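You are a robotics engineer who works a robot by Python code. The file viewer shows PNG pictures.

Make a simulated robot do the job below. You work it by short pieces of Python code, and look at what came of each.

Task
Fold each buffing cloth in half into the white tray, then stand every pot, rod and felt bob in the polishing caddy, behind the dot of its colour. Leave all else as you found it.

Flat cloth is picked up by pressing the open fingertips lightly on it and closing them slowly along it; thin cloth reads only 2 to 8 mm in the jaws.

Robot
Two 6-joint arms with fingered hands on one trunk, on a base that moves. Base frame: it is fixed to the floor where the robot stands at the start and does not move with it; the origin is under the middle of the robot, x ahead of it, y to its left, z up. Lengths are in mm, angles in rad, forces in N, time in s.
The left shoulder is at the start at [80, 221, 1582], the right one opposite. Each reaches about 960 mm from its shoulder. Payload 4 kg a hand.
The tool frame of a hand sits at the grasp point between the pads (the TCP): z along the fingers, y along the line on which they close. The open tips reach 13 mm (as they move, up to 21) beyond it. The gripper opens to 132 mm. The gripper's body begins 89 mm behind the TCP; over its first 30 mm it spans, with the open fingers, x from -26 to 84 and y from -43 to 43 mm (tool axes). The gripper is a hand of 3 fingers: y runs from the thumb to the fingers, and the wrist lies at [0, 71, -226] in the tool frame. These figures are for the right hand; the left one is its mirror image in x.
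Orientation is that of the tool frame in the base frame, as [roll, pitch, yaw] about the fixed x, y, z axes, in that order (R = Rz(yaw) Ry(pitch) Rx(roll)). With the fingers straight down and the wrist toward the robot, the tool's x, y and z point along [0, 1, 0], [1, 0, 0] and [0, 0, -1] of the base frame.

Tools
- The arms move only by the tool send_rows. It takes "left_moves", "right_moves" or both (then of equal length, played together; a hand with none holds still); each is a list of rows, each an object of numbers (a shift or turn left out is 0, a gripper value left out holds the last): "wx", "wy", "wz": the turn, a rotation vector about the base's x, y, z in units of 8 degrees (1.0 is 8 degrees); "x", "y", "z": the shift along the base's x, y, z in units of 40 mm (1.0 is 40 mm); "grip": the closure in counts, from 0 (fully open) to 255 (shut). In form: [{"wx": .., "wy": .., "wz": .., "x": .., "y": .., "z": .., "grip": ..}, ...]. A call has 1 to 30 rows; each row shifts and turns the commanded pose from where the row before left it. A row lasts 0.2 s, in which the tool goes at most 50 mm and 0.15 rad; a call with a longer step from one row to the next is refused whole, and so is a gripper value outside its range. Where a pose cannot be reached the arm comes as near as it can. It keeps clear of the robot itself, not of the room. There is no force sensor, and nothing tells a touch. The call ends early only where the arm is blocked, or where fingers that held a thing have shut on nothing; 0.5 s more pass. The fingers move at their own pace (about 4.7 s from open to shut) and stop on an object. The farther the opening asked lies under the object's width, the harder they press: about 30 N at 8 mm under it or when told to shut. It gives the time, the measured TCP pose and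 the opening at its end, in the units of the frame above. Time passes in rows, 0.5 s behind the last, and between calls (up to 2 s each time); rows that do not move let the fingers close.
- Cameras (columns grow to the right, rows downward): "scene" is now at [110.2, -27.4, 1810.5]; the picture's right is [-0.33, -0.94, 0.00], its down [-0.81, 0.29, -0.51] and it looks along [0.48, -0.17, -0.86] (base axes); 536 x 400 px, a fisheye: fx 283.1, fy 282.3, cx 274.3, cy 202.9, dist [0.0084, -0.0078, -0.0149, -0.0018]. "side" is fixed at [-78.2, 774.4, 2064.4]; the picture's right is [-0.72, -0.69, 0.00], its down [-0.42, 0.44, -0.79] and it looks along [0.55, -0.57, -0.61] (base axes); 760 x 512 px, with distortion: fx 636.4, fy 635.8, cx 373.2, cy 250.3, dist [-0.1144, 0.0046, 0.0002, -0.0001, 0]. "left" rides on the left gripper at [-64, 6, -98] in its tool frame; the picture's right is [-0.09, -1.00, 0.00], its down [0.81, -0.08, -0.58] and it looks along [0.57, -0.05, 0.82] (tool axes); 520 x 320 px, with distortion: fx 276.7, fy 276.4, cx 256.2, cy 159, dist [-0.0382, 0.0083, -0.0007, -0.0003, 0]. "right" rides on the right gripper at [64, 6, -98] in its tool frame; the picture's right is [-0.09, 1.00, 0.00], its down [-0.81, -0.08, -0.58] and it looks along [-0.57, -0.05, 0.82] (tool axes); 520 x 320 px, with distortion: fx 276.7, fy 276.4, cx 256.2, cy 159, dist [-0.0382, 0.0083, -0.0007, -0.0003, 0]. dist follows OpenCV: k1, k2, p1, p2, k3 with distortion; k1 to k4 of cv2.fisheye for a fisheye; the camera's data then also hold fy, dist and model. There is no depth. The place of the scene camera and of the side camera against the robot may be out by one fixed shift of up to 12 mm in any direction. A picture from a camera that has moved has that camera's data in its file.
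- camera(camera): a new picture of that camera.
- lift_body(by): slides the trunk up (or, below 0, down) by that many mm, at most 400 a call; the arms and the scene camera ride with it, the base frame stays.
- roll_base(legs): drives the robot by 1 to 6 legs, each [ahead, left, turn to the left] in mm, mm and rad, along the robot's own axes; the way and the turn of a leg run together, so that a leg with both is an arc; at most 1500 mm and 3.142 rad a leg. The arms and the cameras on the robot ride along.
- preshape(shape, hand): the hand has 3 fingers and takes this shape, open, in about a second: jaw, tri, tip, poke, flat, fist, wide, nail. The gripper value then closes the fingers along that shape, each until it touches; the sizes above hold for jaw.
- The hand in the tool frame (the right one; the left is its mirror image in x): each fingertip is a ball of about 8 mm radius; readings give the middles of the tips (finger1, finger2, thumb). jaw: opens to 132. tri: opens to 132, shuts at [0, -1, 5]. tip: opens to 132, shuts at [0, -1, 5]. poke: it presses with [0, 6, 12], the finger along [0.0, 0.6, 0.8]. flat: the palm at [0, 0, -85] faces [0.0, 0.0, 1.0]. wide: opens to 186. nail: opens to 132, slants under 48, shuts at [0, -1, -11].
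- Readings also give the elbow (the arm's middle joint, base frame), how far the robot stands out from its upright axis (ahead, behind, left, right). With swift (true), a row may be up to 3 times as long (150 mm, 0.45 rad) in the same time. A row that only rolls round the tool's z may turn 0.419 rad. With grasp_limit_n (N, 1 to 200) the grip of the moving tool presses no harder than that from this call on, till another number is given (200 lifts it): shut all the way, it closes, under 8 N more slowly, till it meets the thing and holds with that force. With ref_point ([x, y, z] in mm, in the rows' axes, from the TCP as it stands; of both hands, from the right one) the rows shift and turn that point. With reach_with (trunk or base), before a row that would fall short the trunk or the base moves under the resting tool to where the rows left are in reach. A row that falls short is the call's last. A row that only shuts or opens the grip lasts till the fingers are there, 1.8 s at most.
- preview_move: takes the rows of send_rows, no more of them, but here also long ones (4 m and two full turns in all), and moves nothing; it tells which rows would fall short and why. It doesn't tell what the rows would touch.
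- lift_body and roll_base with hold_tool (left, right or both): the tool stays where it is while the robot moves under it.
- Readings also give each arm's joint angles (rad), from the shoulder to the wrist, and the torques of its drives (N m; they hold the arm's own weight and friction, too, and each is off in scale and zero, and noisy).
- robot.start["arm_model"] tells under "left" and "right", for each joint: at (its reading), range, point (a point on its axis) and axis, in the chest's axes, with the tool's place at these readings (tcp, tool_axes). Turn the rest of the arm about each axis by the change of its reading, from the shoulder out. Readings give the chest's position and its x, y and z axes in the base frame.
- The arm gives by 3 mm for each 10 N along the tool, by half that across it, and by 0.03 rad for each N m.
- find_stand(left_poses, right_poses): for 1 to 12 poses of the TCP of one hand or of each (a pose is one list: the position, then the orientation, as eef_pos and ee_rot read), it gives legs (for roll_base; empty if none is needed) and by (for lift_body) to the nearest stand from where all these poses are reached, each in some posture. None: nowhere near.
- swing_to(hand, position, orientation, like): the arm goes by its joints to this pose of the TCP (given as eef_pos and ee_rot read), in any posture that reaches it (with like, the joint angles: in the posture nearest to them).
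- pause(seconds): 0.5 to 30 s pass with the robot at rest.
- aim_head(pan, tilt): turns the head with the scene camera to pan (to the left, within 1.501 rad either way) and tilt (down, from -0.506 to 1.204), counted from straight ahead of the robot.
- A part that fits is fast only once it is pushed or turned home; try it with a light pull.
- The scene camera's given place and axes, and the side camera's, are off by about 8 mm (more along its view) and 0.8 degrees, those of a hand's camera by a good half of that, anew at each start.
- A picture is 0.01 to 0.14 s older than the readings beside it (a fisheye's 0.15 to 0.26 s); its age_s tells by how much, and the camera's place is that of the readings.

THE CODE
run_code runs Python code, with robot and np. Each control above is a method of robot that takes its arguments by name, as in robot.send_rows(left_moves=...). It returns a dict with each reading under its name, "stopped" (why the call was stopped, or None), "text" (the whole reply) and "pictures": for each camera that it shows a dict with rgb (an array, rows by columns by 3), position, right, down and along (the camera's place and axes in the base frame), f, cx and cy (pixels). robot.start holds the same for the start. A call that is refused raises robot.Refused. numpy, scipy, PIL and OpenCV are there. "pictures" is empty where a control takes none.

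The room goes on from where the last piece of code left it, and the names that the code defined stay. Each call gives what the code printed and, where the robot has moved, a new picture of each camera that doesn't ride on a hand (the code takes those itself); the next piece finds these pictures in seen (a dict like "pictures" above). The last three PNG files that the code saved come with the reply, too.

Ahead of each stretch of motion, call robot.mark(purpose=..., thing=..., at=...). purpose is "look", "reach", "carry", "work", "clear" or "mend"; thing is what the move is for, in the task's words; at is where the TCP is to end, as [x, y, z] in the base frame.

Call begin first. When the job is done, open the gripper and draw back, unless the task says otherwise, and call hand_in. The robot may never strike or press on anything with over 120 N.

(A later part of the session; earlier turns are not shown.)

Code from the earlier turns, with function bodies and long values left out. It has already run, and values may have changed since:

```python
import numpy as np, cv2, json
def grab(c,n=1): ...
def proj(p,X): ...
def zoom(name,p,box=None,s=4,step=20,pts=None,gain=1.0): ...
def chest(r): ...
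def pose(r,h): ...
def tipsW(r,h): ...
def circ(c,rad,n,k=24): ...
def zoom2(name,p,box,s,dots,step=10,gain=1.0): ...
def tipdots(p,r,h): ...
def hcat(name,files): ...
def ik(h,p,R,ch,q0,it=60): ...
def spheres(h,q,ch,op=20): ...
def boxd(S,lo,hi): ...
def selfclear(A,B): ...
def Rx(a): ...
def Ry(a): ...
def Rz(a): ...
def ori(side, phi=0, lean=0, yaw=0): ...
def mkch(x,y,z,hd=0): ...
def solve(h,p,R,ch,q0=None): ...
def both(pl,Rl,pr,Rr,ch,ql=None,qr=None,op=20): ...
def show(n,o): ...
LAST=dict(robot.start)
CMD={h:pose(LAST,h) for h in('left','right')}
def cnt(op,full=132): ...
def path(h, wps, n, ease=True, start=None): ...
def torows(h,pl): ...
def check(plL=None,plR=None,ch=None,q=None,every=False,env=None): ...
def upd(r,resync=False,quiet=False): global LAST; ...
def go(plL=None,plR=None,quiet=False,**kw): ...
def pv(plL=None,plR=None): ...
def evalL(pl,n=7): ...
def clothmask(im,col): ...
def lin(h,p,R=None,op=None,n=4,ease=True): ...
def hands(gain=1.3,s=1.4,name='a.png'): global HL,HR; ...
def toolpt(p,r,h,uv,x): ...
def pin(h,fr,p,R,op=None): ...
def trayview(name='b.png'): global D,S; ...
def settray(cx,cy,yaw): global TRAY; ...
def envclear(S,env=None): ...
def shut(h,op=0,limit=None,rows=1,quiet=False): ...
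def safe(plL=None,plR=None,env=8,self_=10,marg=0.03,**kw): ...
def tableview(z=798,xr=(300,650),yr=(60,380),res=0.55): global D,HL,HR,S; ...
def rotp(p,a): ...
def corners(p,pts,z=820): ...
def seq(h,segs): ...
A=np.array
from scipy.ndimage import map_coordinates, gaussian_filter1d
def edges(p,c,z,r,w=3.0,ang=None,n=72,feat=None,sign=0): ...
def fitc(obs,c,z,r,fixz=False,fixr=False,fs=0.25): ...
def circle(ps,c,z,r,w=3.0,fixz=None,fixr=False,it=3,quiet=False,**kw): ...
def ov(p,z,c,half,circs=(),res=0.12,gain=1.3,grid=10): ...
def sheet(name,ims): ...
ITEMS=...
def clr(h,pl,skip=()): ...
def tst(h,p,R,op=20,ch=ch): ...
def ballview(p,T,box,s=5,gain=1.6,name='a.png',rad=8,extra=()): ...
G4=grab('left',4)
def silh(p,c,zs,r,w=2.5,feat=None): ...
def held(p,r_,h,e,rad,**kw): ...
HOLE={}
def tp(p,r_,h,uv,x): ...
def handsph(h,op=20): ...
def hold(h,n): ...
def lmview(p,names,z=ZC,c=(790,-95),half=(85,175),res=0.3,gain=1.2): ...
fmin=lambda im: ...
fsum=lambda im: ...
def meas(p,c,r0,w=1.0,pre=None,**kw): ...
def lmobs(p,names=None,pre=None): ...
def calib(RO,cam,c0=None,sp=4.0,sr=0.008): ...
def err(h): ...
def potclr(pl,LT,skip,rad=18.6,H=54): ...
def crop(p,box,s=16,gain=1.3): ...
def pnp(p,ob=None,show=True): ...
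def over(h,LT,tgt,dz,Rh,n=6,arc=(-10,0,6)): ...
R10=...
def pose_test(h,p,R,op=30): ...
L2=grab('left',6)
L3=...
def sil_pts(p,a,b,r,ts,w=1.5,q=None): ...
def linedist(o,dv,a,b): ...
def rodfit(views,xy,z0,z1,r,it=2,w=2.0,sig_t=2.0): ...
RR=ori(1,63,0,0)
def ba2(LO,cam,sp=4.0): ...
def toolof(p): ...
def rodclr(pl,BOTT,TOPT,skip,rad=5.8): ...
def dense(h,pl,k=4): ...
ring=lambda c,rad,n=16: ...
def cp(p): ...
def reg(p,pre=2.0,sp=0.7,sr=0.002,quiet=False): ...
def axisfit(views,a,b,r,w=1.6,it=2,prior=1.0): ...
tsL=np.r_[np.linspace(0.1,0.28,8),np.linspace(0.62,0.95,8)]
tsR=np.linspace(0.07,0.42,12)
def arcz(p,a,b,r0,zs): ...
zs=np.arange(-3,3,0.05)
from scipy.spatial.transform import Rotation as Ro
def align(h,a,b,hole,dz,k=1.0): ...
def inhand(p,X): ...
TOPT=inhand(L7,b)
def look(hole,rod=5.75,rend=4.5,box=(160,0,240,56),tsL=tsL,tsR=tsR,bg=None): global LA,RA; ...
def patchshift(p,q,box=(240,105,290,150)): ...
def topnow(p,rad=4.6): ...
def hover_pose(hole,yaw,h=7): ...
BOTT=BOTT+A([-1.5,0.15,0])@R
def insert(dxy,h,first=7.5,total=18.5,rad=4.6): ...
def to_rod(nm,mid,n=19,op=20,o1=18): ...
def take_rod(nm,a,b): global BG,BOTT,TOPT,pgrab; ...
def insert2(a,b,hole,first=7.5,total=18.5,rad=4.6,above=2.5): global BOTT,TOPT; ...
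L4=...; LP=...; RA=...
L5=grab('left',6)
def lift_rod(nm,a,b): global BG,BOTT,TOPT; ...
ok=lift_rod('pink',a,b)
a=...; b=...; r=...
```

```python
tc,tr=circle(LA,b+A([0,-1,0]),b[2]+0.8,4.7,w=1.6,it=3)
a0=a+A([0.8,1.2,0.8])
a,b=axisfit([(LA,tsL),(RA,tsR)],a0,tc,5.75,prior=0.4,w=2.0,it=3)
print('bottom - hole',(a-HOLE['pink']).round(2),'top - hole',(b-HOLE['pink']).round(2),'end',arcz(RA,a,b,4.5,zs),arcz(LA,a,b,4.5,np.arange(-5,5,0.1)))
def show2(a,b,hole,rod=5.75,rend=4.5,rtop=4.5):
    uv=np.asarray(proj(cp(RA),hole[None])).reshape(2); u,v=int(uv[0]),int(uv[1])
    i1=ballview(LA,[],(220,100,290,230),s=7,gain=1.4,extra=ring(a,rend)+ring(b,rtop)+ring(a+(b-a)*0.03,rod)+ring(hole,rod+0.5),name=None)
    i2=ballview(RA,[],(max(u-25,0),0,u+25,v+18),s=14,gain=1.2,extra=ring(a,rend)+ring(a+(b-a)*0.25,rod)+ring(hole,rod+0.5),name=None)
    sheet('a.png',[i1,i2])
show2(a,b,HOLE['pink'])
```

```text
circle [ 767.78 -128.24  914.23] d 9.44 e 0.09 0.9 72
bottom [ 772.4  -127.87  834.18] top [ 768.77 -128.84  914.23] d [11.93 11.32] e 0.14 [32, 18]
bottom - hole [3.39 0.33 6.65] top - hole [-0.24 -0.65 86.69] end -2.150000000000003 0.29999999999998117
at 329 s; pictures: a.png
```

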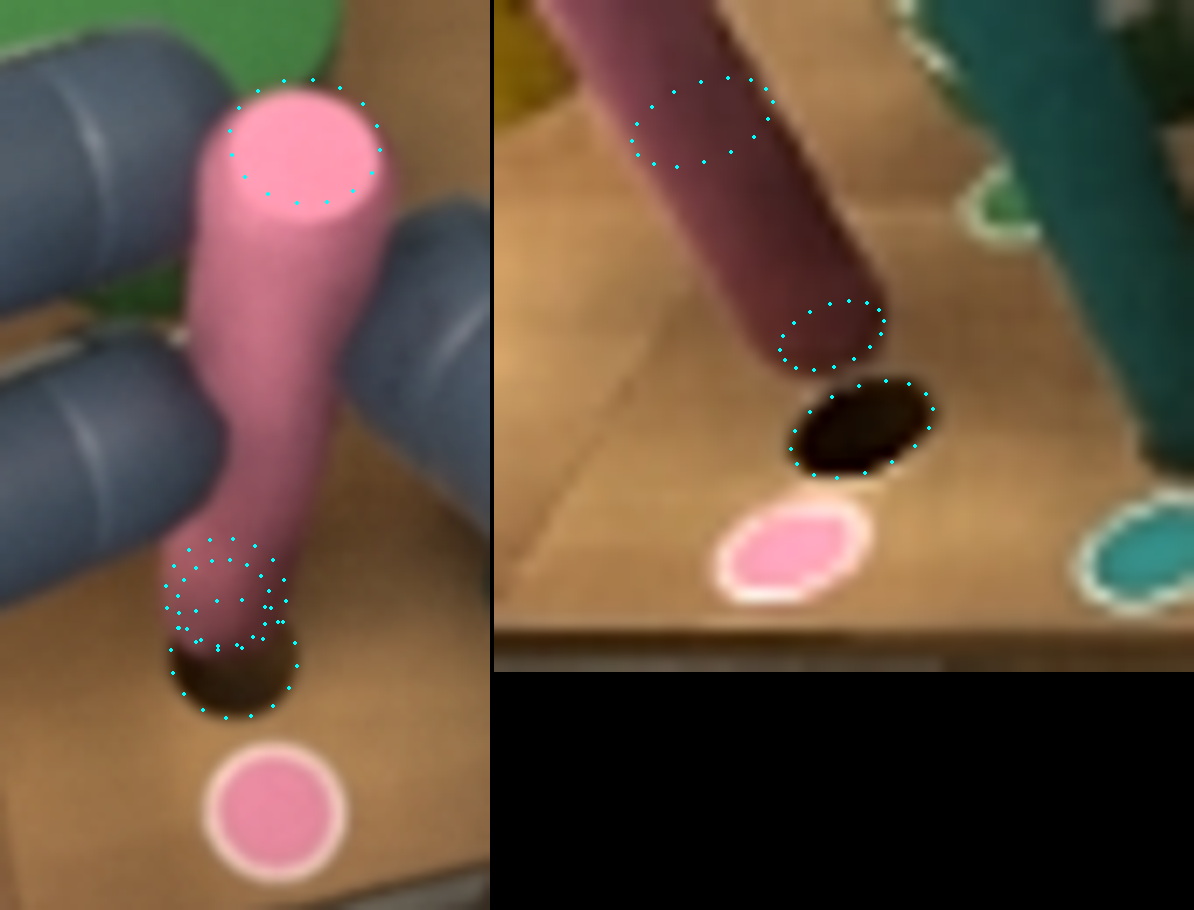

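```python
def chroma(p):
    im=np.asarray(p['rgb'],float); u,v=np.asarray(proj(cp(p),(HOLE['purple']+A([12,-18,0]))[None])).reshape(2).astype(int)
    t=dict(p); w_=WOOD[p['name']]/np.linalg.norm(WOOD[p['name']]); t['rgb']=im-(im@w_)[...,None]*w_; return t
WOOD={'left':np.asarray(LA['rgb'],float)[205:215,225:235].reshape(-1,3).mean(0),'right':np.asarray(RA['rgb'],float)[18:26,92:100].reshape(-1,3).mean(0)}
print(WOOD)
tc,tr=circle(LA,b,913.4,4.7,w=1.6,it=3)
a,b=axisfit([(chroma(LA),np.linspace(0.06,0.3,10)),(chroma(RA),np.linspace(0.05,0.3,12))],A([771.8,-127.5,833.4]),tc,5.75,prior=0.2,w=2.0,it=3)
print('bottom - hole',(a-HOLE['pink']).round(2),'top - hole',(b-HOLE['pink']).round(2),'end',arcz(chroma(RA),a,b,4.5,zs),arcz(LA,a,b,4.5,np.arange(-5,5,0.1)))
show2(a,b,HOLE['pink'])
```

```text
{'left': array([110.35,  81.16,  49.97]), 'right': array([158.828125, 119.984375,  75.5625  ])}
circle [ 768.33 -128.47  913.4 ] d 9.52 e 0.09 0.92 72
bottom [ 772.  -127.4  833.4] top [ 768.2  -128.57  913.4 ] d [11.74 12.44] e 0.08 [20, 24]
bottom - hole [3.   0.8  5.86] top - hole [-0.8  -0.37 85.86] end -1.5500000000000052 -1.4000000000000128
at 329 s; pictures: a.png
```

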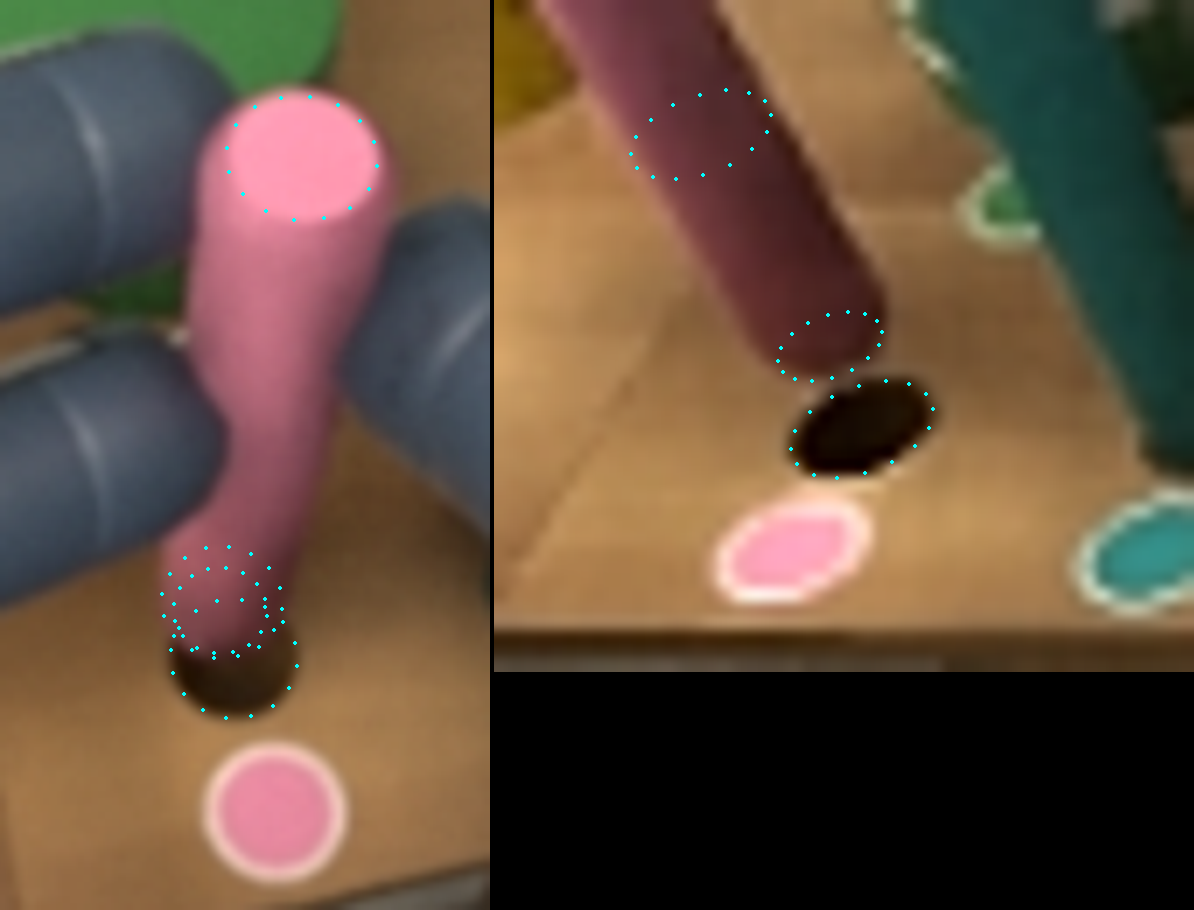

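```python
print(insert2(a+A([-0.1,0.05,0]),b,HOLE['pink'],rad=4.7))
```

```text
tilt [-0.87  2.65  0.  ] move [ 0.08  0.14 -3.1 ]
left noise 2.0398829644541188
top in hand [0.23 0.15] [0.04 0.35] err [ 0.6  0.4 -1.1] [ 0.8  0.2 -0.8] [-0.66, 21.68, -0.63, 9.0, 0.4, 0.68, -0.16]
left [ 764.8 -126.5  873.6] err [ 0.9  0.8 -1.1] [-0.1  0.1 -0.2] open 7.0 [[-12.0, 12.0, 5.3], [12.2, 11.1, 5.7], [1.1, -10.7, 3.8]]
right [ 558.9 -324.3  925.8] err [-1.1  0.7  0.8] [ 0.2 -0.1  0. ] open 59.5 [[12.0, 37.6, 5.4], [-11.9, 37.2, 5.7], [0.4, -39.1, 4.0]]
t 331.8 stopped None chest [55.3, 31.5, 1328.7] base [52.1, 35.3, 0.002]
left noise 2.0400086681642446
right noise 3.938975662456323
top in hand [0.26 0.24] err [ 0.9  0.8 -1.1] [-0.15, 21.91, -0.32, 8.14, 0.42, 0.48, -0.15]
True
at 332 s; pictures: scene, side, a.png
```

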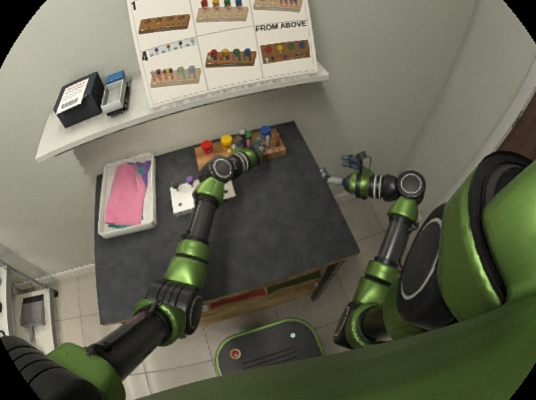

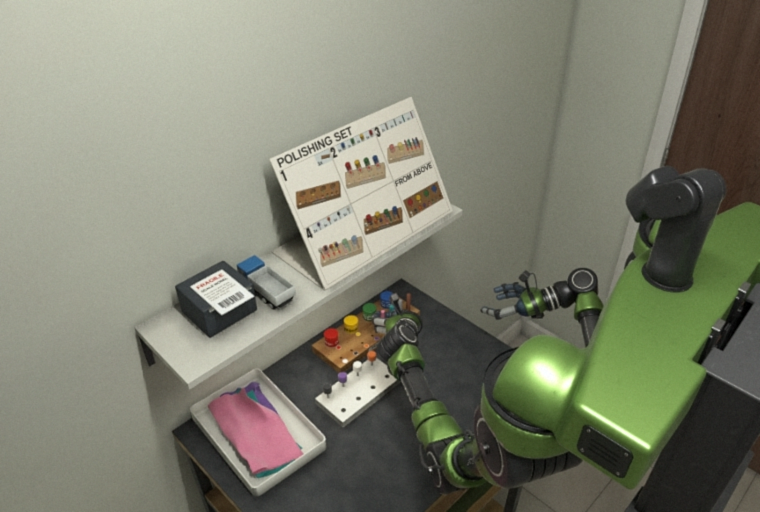

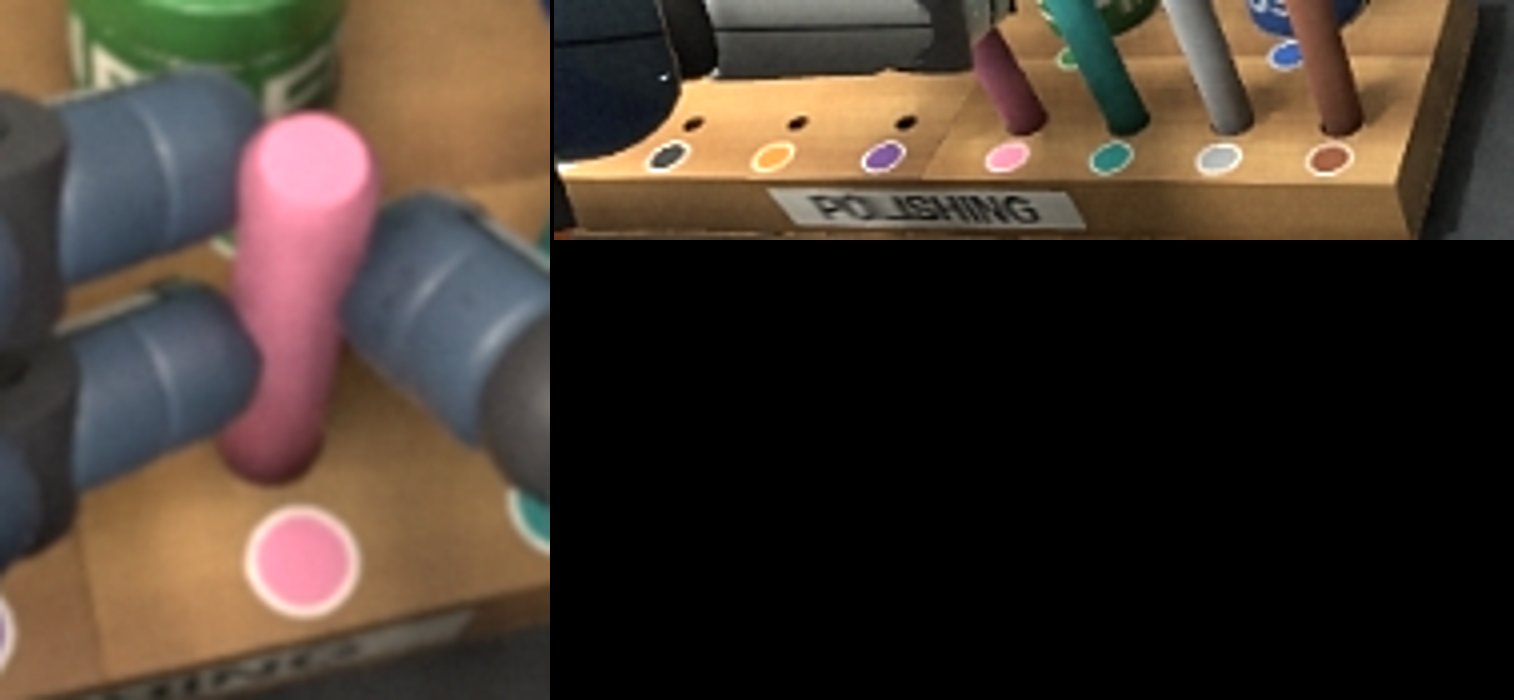

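```python
BOB={}
guess={'black':(706.3,134.3),'purple':(704.8,84.3),'white':(703.2,34.4),'orange':(701.7,-15.6)}
for nm,g in guess.items():
    print(nm)
    vs=[p for p in (L2,L3,LP,L4,G4) ]
    try:
        a_,b_,r_=rodfit([(p,np.linspace(0.15,0.85,6)) for p in (L2,L3,LP,R10)],g,846,860,11,sig_t=0.3,w=1.5)
        BOB[nm]=(a_+b_)/2
    except Exception as e: print(e)
c=BOB['purple']
def rings(c,spec): return sum([ring(A([c[0],c[1],z]),rr,20) for z,rr in spec],[])
spec=[(864,9),(862,11),(843,11),(823,3.1)]
ims=[]
for p,nm in ((LP,'purple'),(LP,'white'),(L2,'purple'),(L3,'orange')):
    c=BOB[nm]; u,v=np.asarray(proj(cp(p),A([[c[0],c[1],848]]))).reshape(2).astype(int)
    ims.append(ballview(p,[],(max(u-32,0),max(v-40,0),u+32,v+42),s=6,gain=1.1,extra=rings(c,spec),name=None))
sheet('a.png',ims)
```

```text
black
axis [705.42 134.11 846.  ] [705.66 134.18 860.  ] d 19.33 e 0.13 38
purple
axis [704.42  84.6  846.  ] [704.37  84.47 860.  ] d 22.33 e 0.16 49
white
axis [703.01  34.75 846.  ] [702.94  34.68 860.  ] d 22.13 e 0.11 50
orange
axis [701.32 -14.58 846.  ] [700.59 -14.8  860.  ] d 22.0 e 0.16 50
at 332 s; pictures: a.png
```

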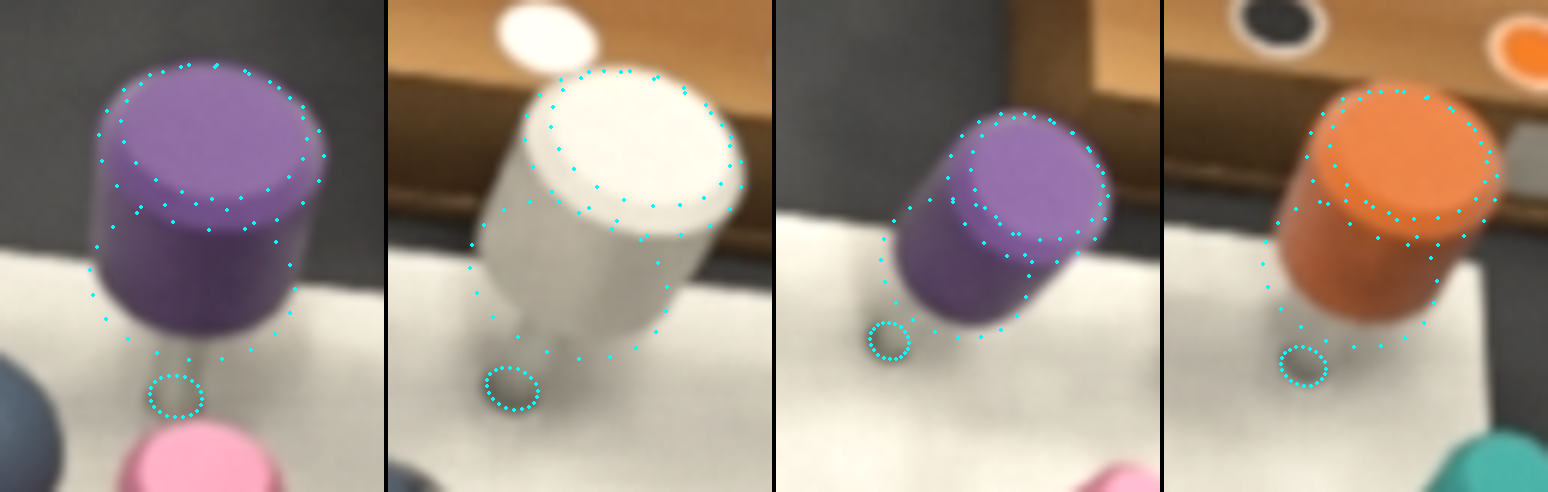

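```python
OLD=A([[0,20,-102,27],[0,-20,-102,27],[0,5,-135,44],[0,10,-150,46],[0,28,-174,44],[-66,6,-108,22],[-45,6,-125,18]],float)
ITEMS['rpink']=[769.0,-128.2,5.8,888]
BOB['black']=A([706.0,134.4,0]); BOB['orange']=A([701.4,-15.3,0])
for nm in BOB: ITEMS['b'+nm]=[BOB[nm][0],BOB[nm][1],11,864.5]
RB_=ori(1,65,0,0)
def bobgrasp(nm): return A([BOB[nm][0]-4.2,BOB[nm][1]-0.3,856.7])
print('rack',clr('left',[(bobgrasp('purple'),RB_,27)],['bpurple']),clr('left',[(bobgrasp('purple'),RB_,27)]))
sv=dict(ITEMS)
for nm in ('purple','orange','black','white'):
    for yw in (-28,-35):
        R_=ori(1,65,0,yw); p_=HOLE[nm]*[1,1,0]+A([0,0,862])-R_[:,2]*4.5*[1,1,0]
        q,e,m,ev,S_=pose_test('left',p_,R_,27); print(nm,yw,q.round(2),m,ev,clr('left',[(p_,R_,27)],['b'+nm]))
    ITEMS['b'+nm]=[HOLE[nm][0],HOLE[nm][1],11,868]
ITEMS.update(sv)
p1,R1_=CMD['left']; back=-R1_[:,2]
pre=bobgrasp('purple')+A([-27,0,13])-A([0.5,0.9,-0.4])
pl=seq('left',[([(1,p1,R1_,18)],1,False),([(0.25,p1+back*26+A([0,0,3]),R1_,18),(0.5,A([690,-70,905]),ori(1,63,0,-9),24),(0.8,A([655,50,895]),RB_,27),(1,pre,RB_,27)],15)])
dn=dense('left',pl); c1=clr('left',dn,['rpink','rteal']); print(clr('left',dn[4:],[]),c1)
robot.mark(purpose="reach",thing="purple felt bob",at=bobgrasp('purple').round(0).tolist())
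if c1[0]>6 and safe(pl,None):
    r=go(pl,None)
    LQ=grab('left',6); RA=grab('right',4); reg(LQ,pre=3)
    zoom('a.png',LQ,None,s=2,step=40,gain=1.1)
```

```text
rack (2.0, 'bwhite', 'sph', 14, 'row', 0) (2.0, 'bwhite', 'sph', 14, 'row', 0)
purple -28 [-0.35  0.4   0.    1.17  1.16 -0.92  0.54] 1.08 (13, 'caddy') (8.0, 'borange', 'sph', 5, 'row', 0)
purple -35 [-0.31  0.44  0.    1.1   1.21 -1.07  0.44] 0.94 (13, 'caddy') (12.1, 'rpink', 'sph', 12, 'row', 0)
orange -28 [-0.28  0.36  0.    1.22  1.17 -0.99  0.53] 1.01 (13, 'caddy') (1.8, 'bpurple', 'sph', 12, 'row', 0)
orange -35 [-0.24  0.41  0.    1.14  1.21 -1.14  0.43] 0.87 (13, 'caddy') (4.0, 'bpurple', 'sph', 12, 'row', 0)
black -28 [-0.21  0.34  0.    1.26  1.18 -1.07  0.51] 0.94 (13, 'caddy') (1.8, 'borange', 'sph', 12, 'row', 0)
black -35 [-0.17  0.39  0.    1.18  1.22 -1.21  0.42] 0.8 (13, 'caddy') (4.1, 'borange', 'sph', 12, 'row', 0)
white -28 [-0.13  0.32  0.    1.28  1.19 -1.14  0.49] 0.87 (13, 'caddy') (1.9, 'bblack', 'sph', 12, 'row', 0)
white -35 [-0.09  0.38  0.    1.2   1.23 -1.28  0.4 ] 0.73 (13, 'caddy') (4.2, 'bblack', 'sph', 12, 'row', 0)
(1.6, 'rpink', 'sph', 6, 'row', 7) (15.3, 'bpurple', 'sph', 6, 'row', 63)
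{'eL': (25, 'caddy', 'row', 0), 'eR': (126, 'tab', 'row', 0), 'self': (162, 19, 12, 'row', 5), 'mL': (0.68, 'row', 11), 'mR': (0.23, 'row', 0), 'dq': (0.11, 6)} steps [(39, 0.054)]
left [673.9  84.5 869.3] err [ 1.2  1.2 -0.8] [-0.1 -0.1  0.2] open 25.0 [[-12.8, 20.7, 5.0], [11.9, 20.4, 6.2], [0.2, -21.8, 3.6]]
right [ 558.9 -323.8  926. ] err [-1.1  1.2  1. ] [ 0.1 -0.1 -0. ] open 59.5 [[12.0, 37.6, 5.4], [-11.9, 37.2, 5.7], [0.4, -39.1, 4.0]]
t 336.4 stopped None chest [54.6, 32.1, 1328.7] base [52.1, 35.2, 0.002]
left noise 2.3856182340679615
right noise 3.7965092647245573
reg left ['hwhite', 'dwhite', 'hblack', 'dblack', 'horange', 'dorange', 'hpurple', 'dpurple', 'dredW', 'dyellowW'] [ 0.11  0.31 -0.34] [ 0.06 -0.02  0.02] rms px 0.13
at 336 s; pictures: scene, side, a.png
```

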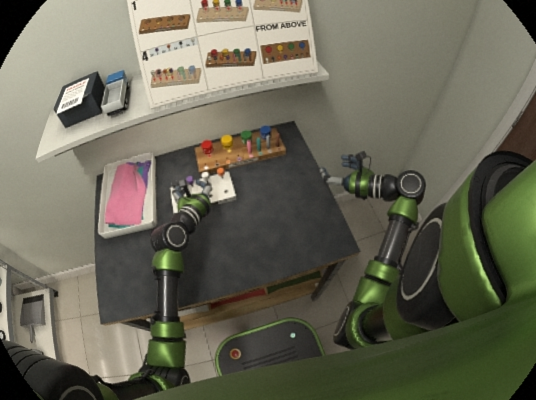

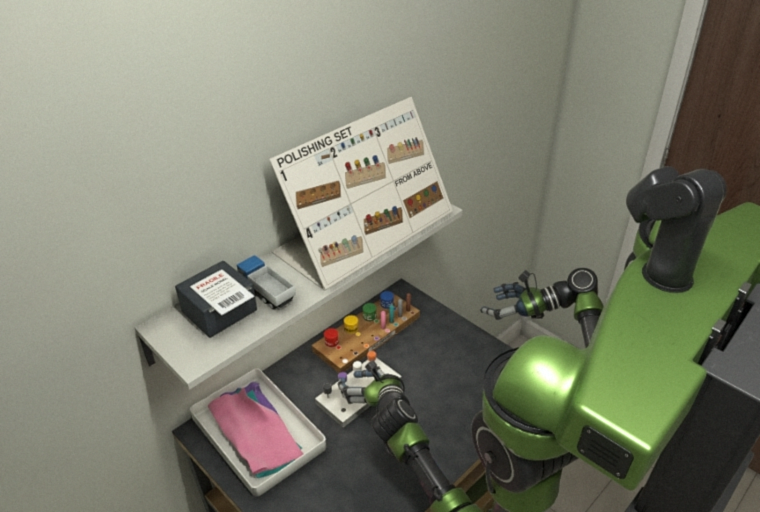

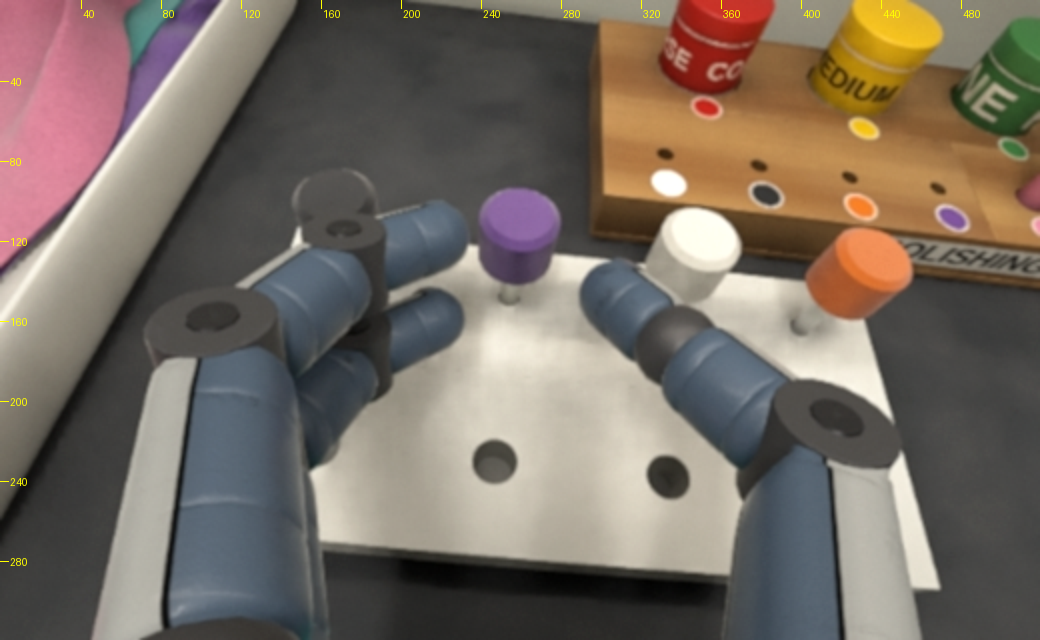

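```python
LQ.pop('adj',None)
a_,b_,r_=rodfit([(p,np.linspace(0.2,0.8,6)) for p in (L2,LQ,LP)],BOB['purple'],847,861,11,sig_t=0.3,w=1.5)
c=(a_+b_)/2
def nearedge(p,c,rad,zs,feat=None):
    q=cp(p); o=A(q['position']); dv=(o-A([c[0],c[1],0]))*[1,1,0]; dv/=np.linalg.norm(dv)
    X=A([c[0],c[1],0])+dv*rad+zs[:,None]*A([0,0,1.]); uv=np.asarray(proj(q,X)).reshape(-1,2); im=np.asarray(p['rgb'],float)
    pr=np.stack([map_coordinates(im[...,k],[uv[:,1],uv[:,0]],order=1) for k in range(3)],1)
    g=np.linalg.norm(gaussian_filter1d(pr,5,axis=0,order=1,mode='nearest'),axis=1); return round(float(zs[g.argmax()]),2)
for p in (LQ,LP,L3,L2):
    print('bottom edge',nearedge(p,c,11,np.arange(842,853,0.1)),'shoulder',nearedge(p,c,11,np.arange(858,864,0.1)),'top rim',nearedge(p,c,9,np.arange(863.3,868,0.1)),'far rim',nearedge(p,c,-9,np.arange(861,869,0.1)))
print(silh(LQ,c[:2],[826,829,832],2.5,w=1.3)[0],silh(LP,c[:2],[826,829,832],2.5,w=1.3)[0])
spec=[(864.5,9),(862,11),(847,11),(822.8,3.1)]
ballview(LQ,tipsW(LAST,'left'),(200,80,320,170),s=9,gain=1.1,extra=rings(c,spec))
print(c,pose(LAST,'left')[0])
```

```text
axis [704.54  84.69 847.  ] [704.55  84.59 861.  ] d 22.09 e 0.08 38
bottom edge 846.5 shoulder 862.0 top rim 864.0 far rim 864.2
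bottom edge 846.3 shoulder 861.9 top rim 864.0 far rim 864.0
bottom edge 846.6 shoulder 861.9 top rim 864.3 far rim 864.3
bottom edge 846.1 shoulder 861.8 top rim 864.1 far rim 864.1
[(826, np.float64(4.9), np.float64(0.65)), (829, np.float64(6.5), np.float64(-0.15)), (832, np.float64(6.4), np.float64(0.0))] [(826, np.float64(6.0), np.float64(0.1)), (829, np.float64(5.8), np.float64(0.1)), (832, np.float64(5.9), np.float64(-0.05))]
[704.54376445  84.64155672 854.        ] [673.9  84.5 869.3]
at 336 s; pictures: a.png
```

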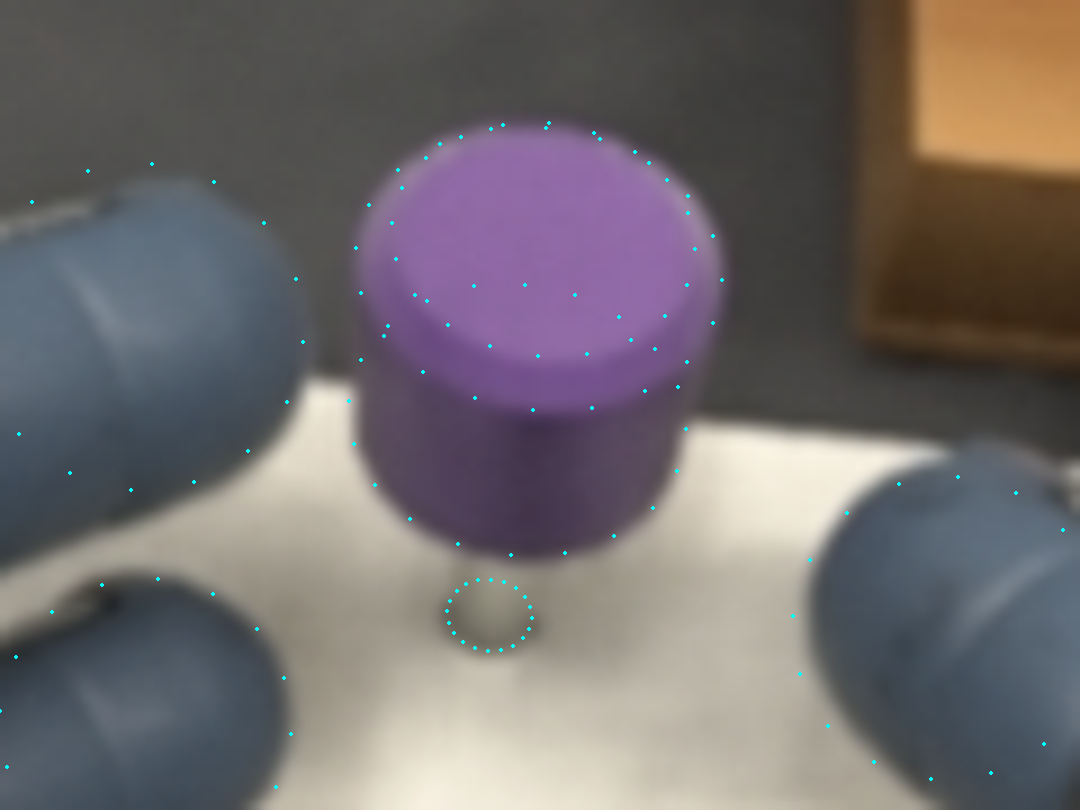

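```python
BOB['purple']=c.copy()
def bobgrasp(nm): return A([BOB[nm][0]-4.2,BOB[nm][1]-0.4,856.1])
pg=bobgrasp('purple')-A([0.9,1.0,-0.6])
pl=seq('left',[([(0.6,pg+A([-11,0,4]),RB_,28),(1,pg,RB_,28)],5)])
if safe(pl,None):
    r=go(pl,None)
    L4=grab('left',6); P,R=pose(r,'left')
    a_,b_,r_=rodfit([(p,np.linspace(0.2,0.8,6)) for p in (L2,LQ,L4)],BOB['purple'],847,861,11,sig_t=0.3,w=1.5)
    c=(a_+b_)/2; print('bob - TCP',(c-P).round(2))
    spec=[(864,9),(861.9,11),(846.4,11),(822.8,3.1)]
    ballview(L4,tipsW(LAST,'left'),(150,80,370,220),s=5,gain=1.1,extra=rings(c,spec))
```

```text
{'eL': (13, 'rackb', 'row', 4), 'eR': (126, 'tab', 'row', 0), 'self': (247, 33, 32, 'row', 4), 'mL': (0.79, 'row', 0), 'mR': (0.23, 'row', 0), 'dq': (0.03, 0)} steps [(7, 0.0)]
left [700.   84.1 856. ] err [ 0.6  0.9 -0.7] [-0.1 -0.1  0.2] open 25.0 [[-12.8, 20.7, 5.0], [11.9, 20.4, 6.2], [0.2, -21.8, 3.6]]
right [ 559.  -323.9  925.9] err [-1.   1.1  0.9] [ 0.1 -0.1 -0. ] open 59.5 [[12.0, 37.6, 5.4], [-11.9, 37.2, 5.7], [0.4, -39.1, 4.0]]
t 337.9 stopped None chest [54.8, 32.1, 1328.7] base [52.1, 35.3, 0.002]
left noise 5.231933803620733
axis [704.53  84.76 847.  ] [704.49  84.6  861.  ] d 21.93 e 0.07 38
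bob - TCP [ 4.51  0.58 -2.  ]
at 338 s; pictures: scene, side, a.png
```

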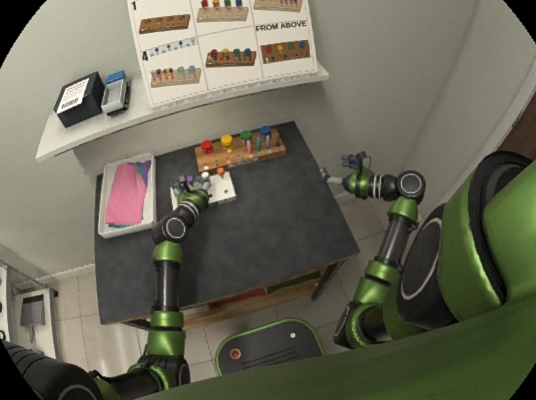

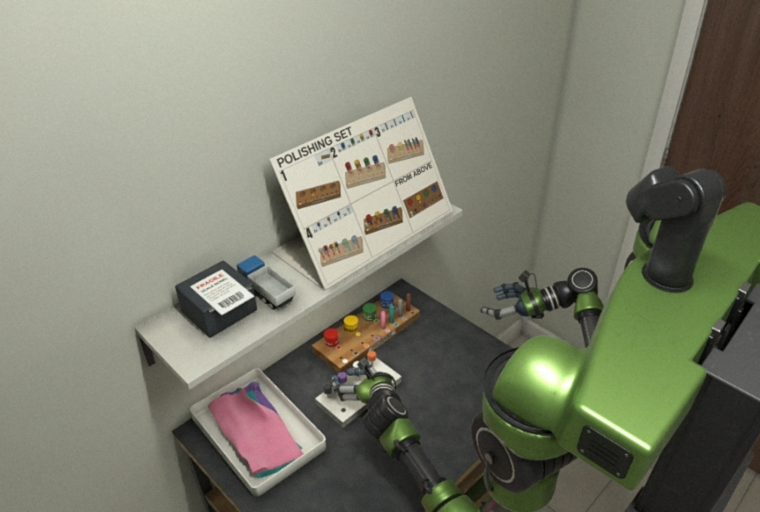

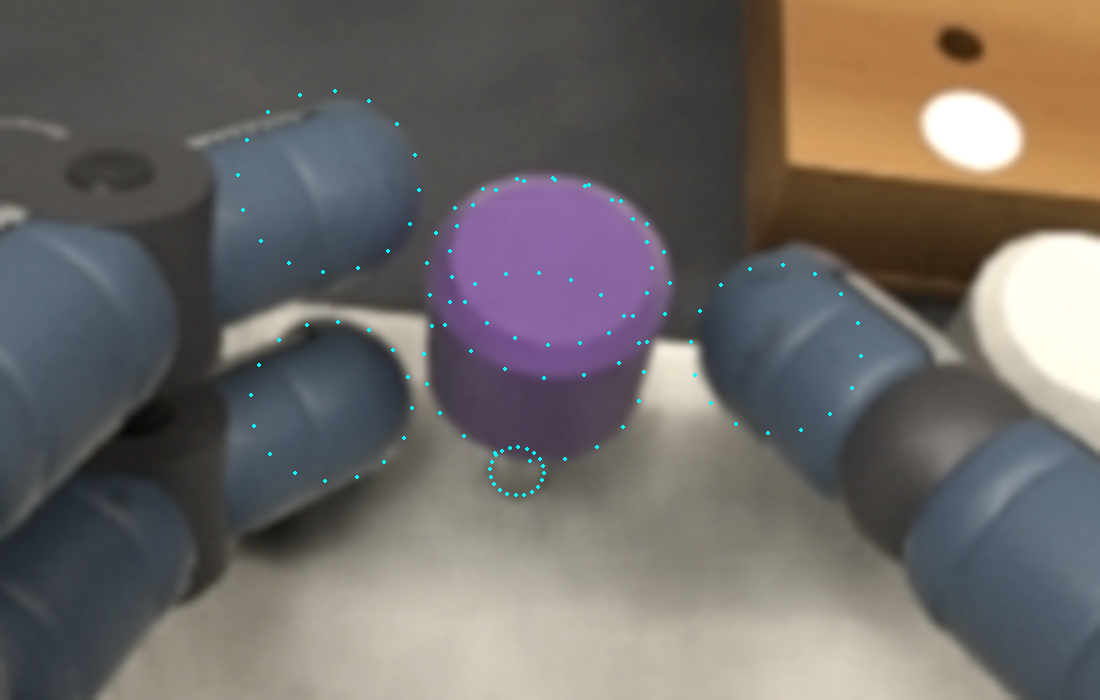

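```python
pg=CMD['left'][0].copy(); pgrab=pg
r=go([(pg,RB_,20),(pg,RB_,0)],None,grasp_limit_n=8)
L5=grab('left',6); P,R=pose(r,'left')
ballview(L5,tipsW(r,'left'),(150,80,370,220),s=5,gain=1.1,extra=rings(c,spec))
tc,tr=circle(L5,c,864,9,w=1.2,it=2); print((tc-c).round(2))
```

```text
left [700.1  84.1 856. ] err [ 0.7  0.9 -0.7] [-0.1 -0.1  0.2] open 19.5 [[-11.7, 17.2, 3.9], [12.4, 17.6, 5.3], [-0.6, -16.5, 2.5]]
right [ 558.9 -323.9  926. ] err [-1.1  1.1  1. ] [ 0.1 -0.1 -0. ] open 59.5 [[12.0, 37.6, 5.4], [-11.9, 37.2, 5.7], [0.4, -39.1, 4.0]]
t 339.2 stopped None chest [54.7, 32.1, 1328.7] base [52.1, 35.3, 0.002]
left noise 2.053211841866874
circle [704.64  84.17 864.  ] d 18.78 e 0.15 0.86 72
[ 0.13 -0.51 10.  ]
at 339 s; pictures: scene, side, a.png
```

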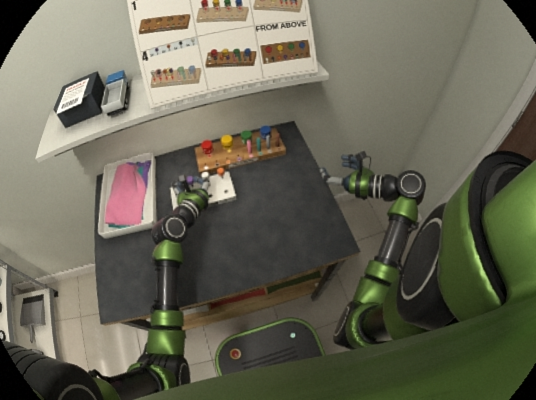

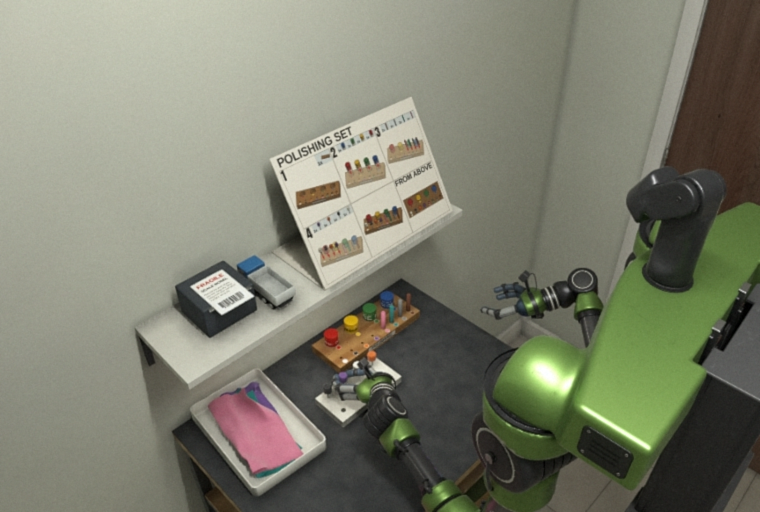

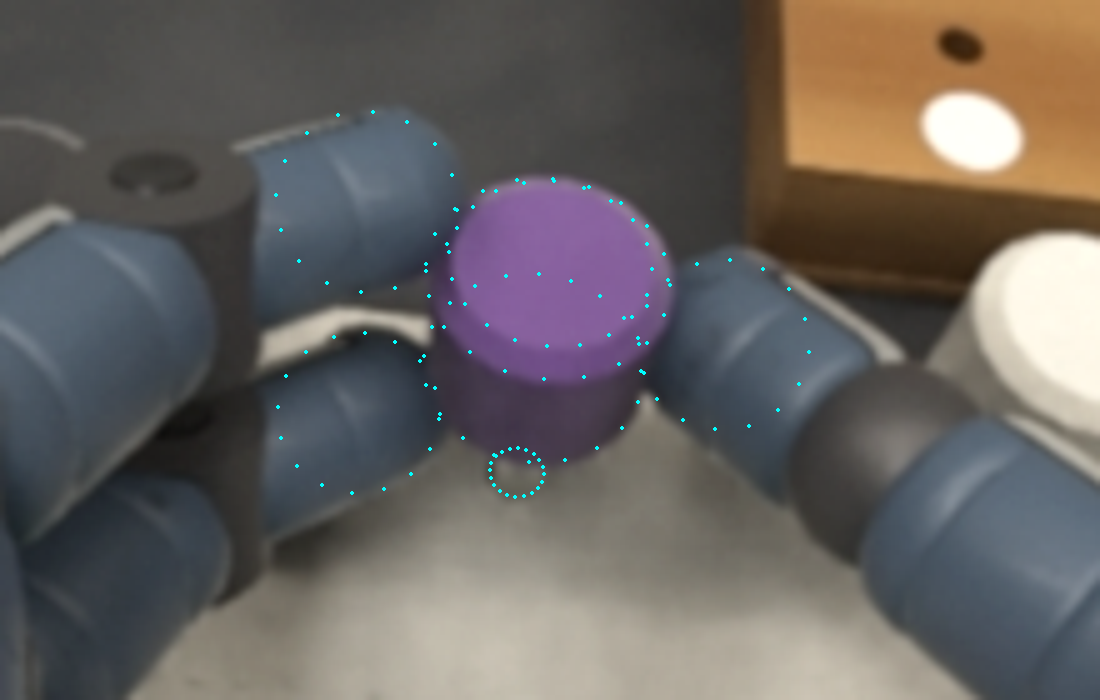

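```python
BL=60.0
TOPT=(A([tc[0],tc[1],864.0])-P)@R; BOTT=(A([c[0],c[1]+0.2,864.0-BL])-P)@R
robot.mark(purpose="carry",thing="purple felt bob",at=[767,-85,862])
r=go(seq('left',[([(1,pg+A([0,0,29]),RB_,0)],4)]),None)
BG=grab('left',8); P,R=pose(r,'left'); t_=P+R@TOPT; b_=P+R@BOTT
def bobrings(a,b):
    ax=(b-a)/np.linalg.norm(b-a)
    return ring(b,9,20)+ring(b-ax*17.6,11,20)+ring(a,2.7,12)
sheet('a.png',[ballview(BG,[],(215,100,305,215),s=8,gain=1.2,extra=bobrings(b_,t_),name=None),crop(BG,(215,100,305,215),s=8,gain=1.2)])
```

```text
left [700.1  84.4 884.3] err [ 0.7  1.2 -1.4] [-0.1 -0.1  0.2] open 19.0 [[-11.7, 17.2, 3.9], [12.4, 17.6, 5.3], [0.0, -17.2, 3.0]]
right [ 558.8 -323.9  926. ] err [-1.2  1.1  1. ] [ 0.1 -0.1 -0. ] open 59.5 [[12.0, 37.6, 5.4], [-11.9, 37.2, 5.7], [0.4, -39.1, 4.0]]
t 340.5 stopped None chest [54.7, 32.1, 1328.6] base [52.1, 35.3, 0.002]
left noise 2.8877373968420614
at 341 s; pictures: scene, side, a.png
```

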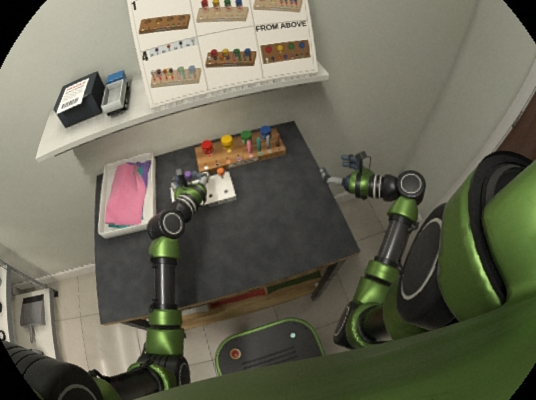

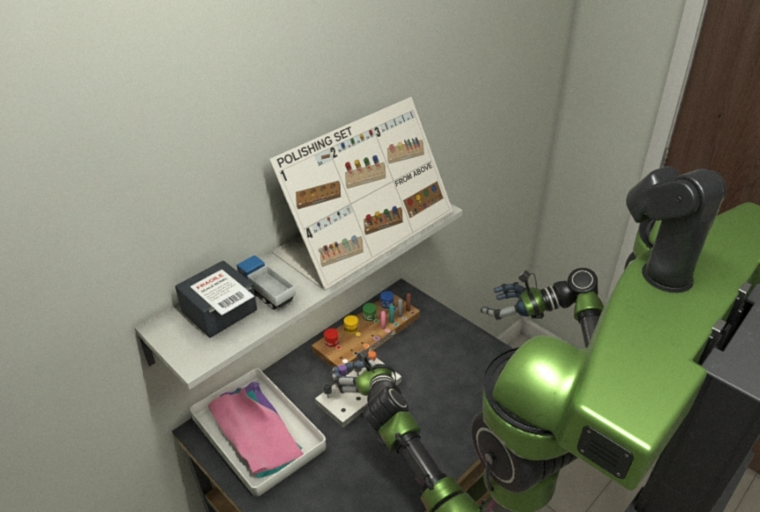

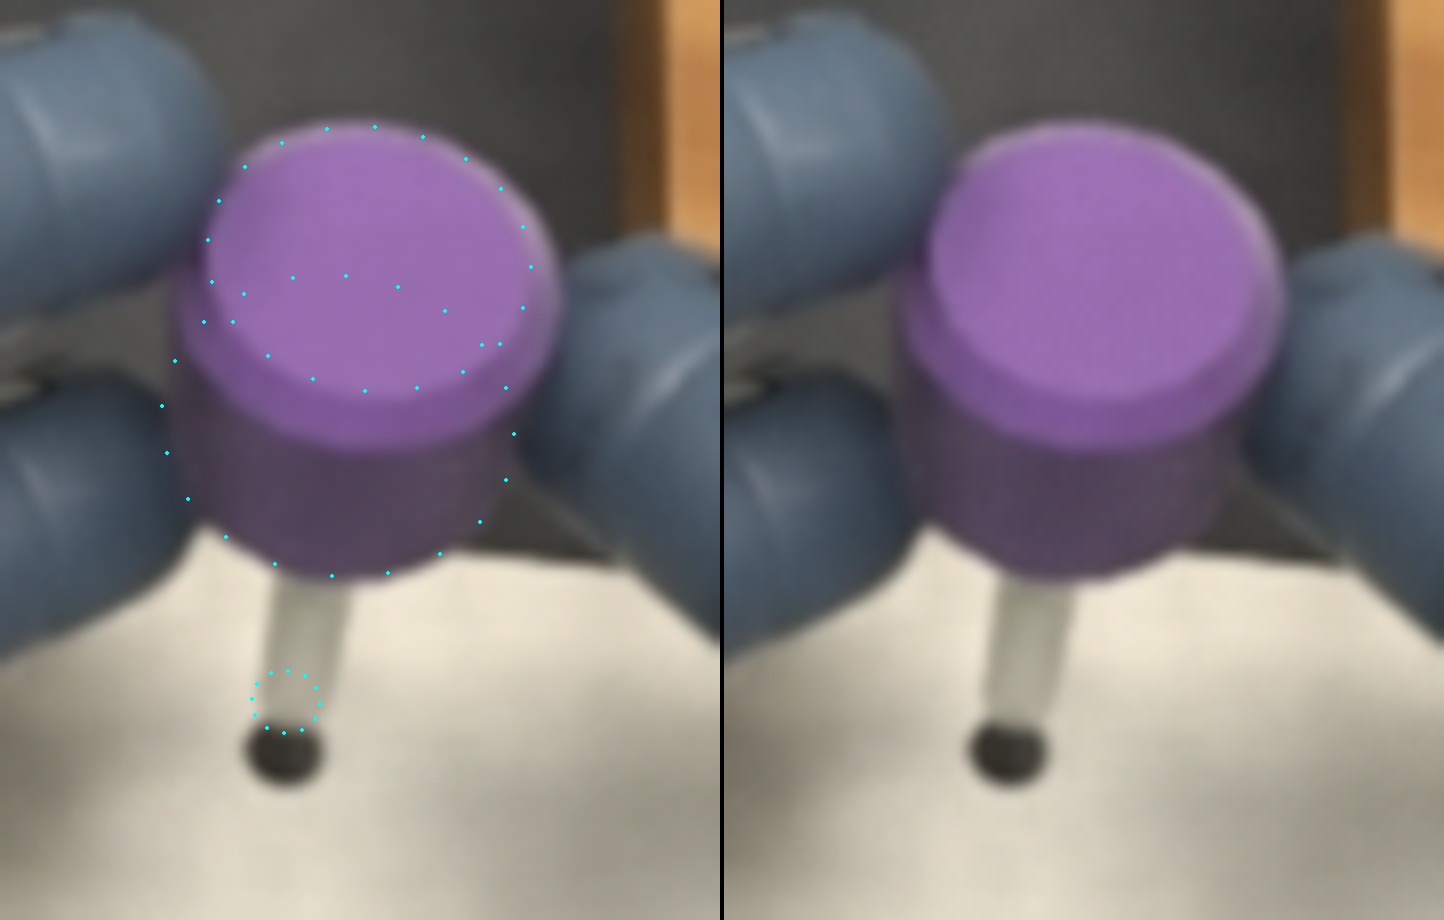

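```python
BOTT=BOTT+A([0.5,-0.7,0])@R
def hover_bob(hole,yaw=-35,h=7):
    R=ori(1,65,0,yaw); ax=R@(TOPT-BOTT); ax/=np.linalg.norm(ax); w=np.cross(ax,[0,0,1.]); R=Ro.from_rotvec(w).as_matrix()@R
    return hole+A([0,0,h])-R@BOTT-A([0.4,0.9,-0.8]),R
def bobclr(pl,skip):
    c1=rodclr(pl,BOTT,BOTT+(TOPT-BOTT)*0.66,skip,3); c2=rodclr(pl,BOTT+(TOPT-BOTT)*0.66,TOPT,skip,11); return min(c1,c2)
ph,RH=hover_bob(HOLE['purple'])
pl=seq('left',[([(0.25,pgrab+A([28,-14,43]),ori(1,65,0,-5),0),(0.7,ph+A([-14,50,13]),ori(1,65,0,-26),0),(1,ph,RH,0)],12)])
dn=dense('left',pl); c1=clr('left',[(p,R_,19) for p,R_,o in dn],['bpurple']); c2=bobclr(dn,['bpurple']); print(c1,c2)
if c1[0]>4 and c2[0]>4 and safe(pl,None):
    r=go(pl,None)
    LA=grab('left',8); RA=grab('right',12); reg(LA); reg(RA)
    P,R=pose(LAST,'left'); ak=P+R@BOTT+LA['adj'][:3]; bk=P+R@TOPT+LA['adj'][:3]; hole=HOLE['purple']
    print((ak-hole).round(2),(bk-hole).round(2))
    u,v=np.asarray(proj(cp(RA),hole[None])).reshape(2).astype(int)
    sheet('a.png',[ballview(LA,[],(215,100,305,215),s=8,gain=1.4,extra=bobrings(ak,bk)+ring(hole,3.2,12),name=None),ballview(RA,[],(u-25,0,u+15,v+14),s=20,gain=1.3,extra=ring(ak,2.7,8)+ring(hole,3.2,8),name=None)])
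```

```text
(13.9, 'rpink', 'sph', 12, 'row', 47) (7.3, 'caddy', 47)
{'eL': (38, 'caddy', 'row', 11), 'eR': (126, 'tab', 'row', 0), 'self': (222, 16, 12, 'row', 11), 'mL': (0.81, 'row', 0), 'mR': (0.23, 'row', 0), 'dq': (0.07, 7)} steps [(29, 0.084)]
left [767.1 -84.4 886.8] err [ 1.   1.  -0.6] [-0.1 -0.   0.1] open 19.0 [[-11.7, 17.2, 3.9], [12.4, 17.6, 5.3], [0.0, -17.2, 3.0]]
right [ 558.8 -324.1  925.9] err [-1.2  0.9  0.9] [ 0.1 -0.1 -0. ] open 59.5 [[12.0, 37.6, 5.4], [-11.9, 37.2, 5.7], [0.4, -39.1, 4.0]]
t 343.6 stopped None chest [55.4, 31.8, 1328.7] base [52.1, 35.3, 0.002]
left noise 2.977577972796745
right noise 4.766458849118115
reg left ['horange', 'dorange', 'dpurple', 'dgrey', 'dbrown'] [0.11 0.56 0.13] [-0.01  0.01  0.12] rms px 0.11
reg right ['hwhite', 'hblack', 'dblack', 'horange', 'hpurple', 'hpink', 'dpink', 'hteal', 'dgrey', 'dbrown'] [-0.13  0.52 -0.35] [-0.08 -0.02  0.09] rms px 0.15
[0.71 0.58 7.37] [ 0.66  0.64 67.37]
at 344 s; pictures: scene, side, a.png
```

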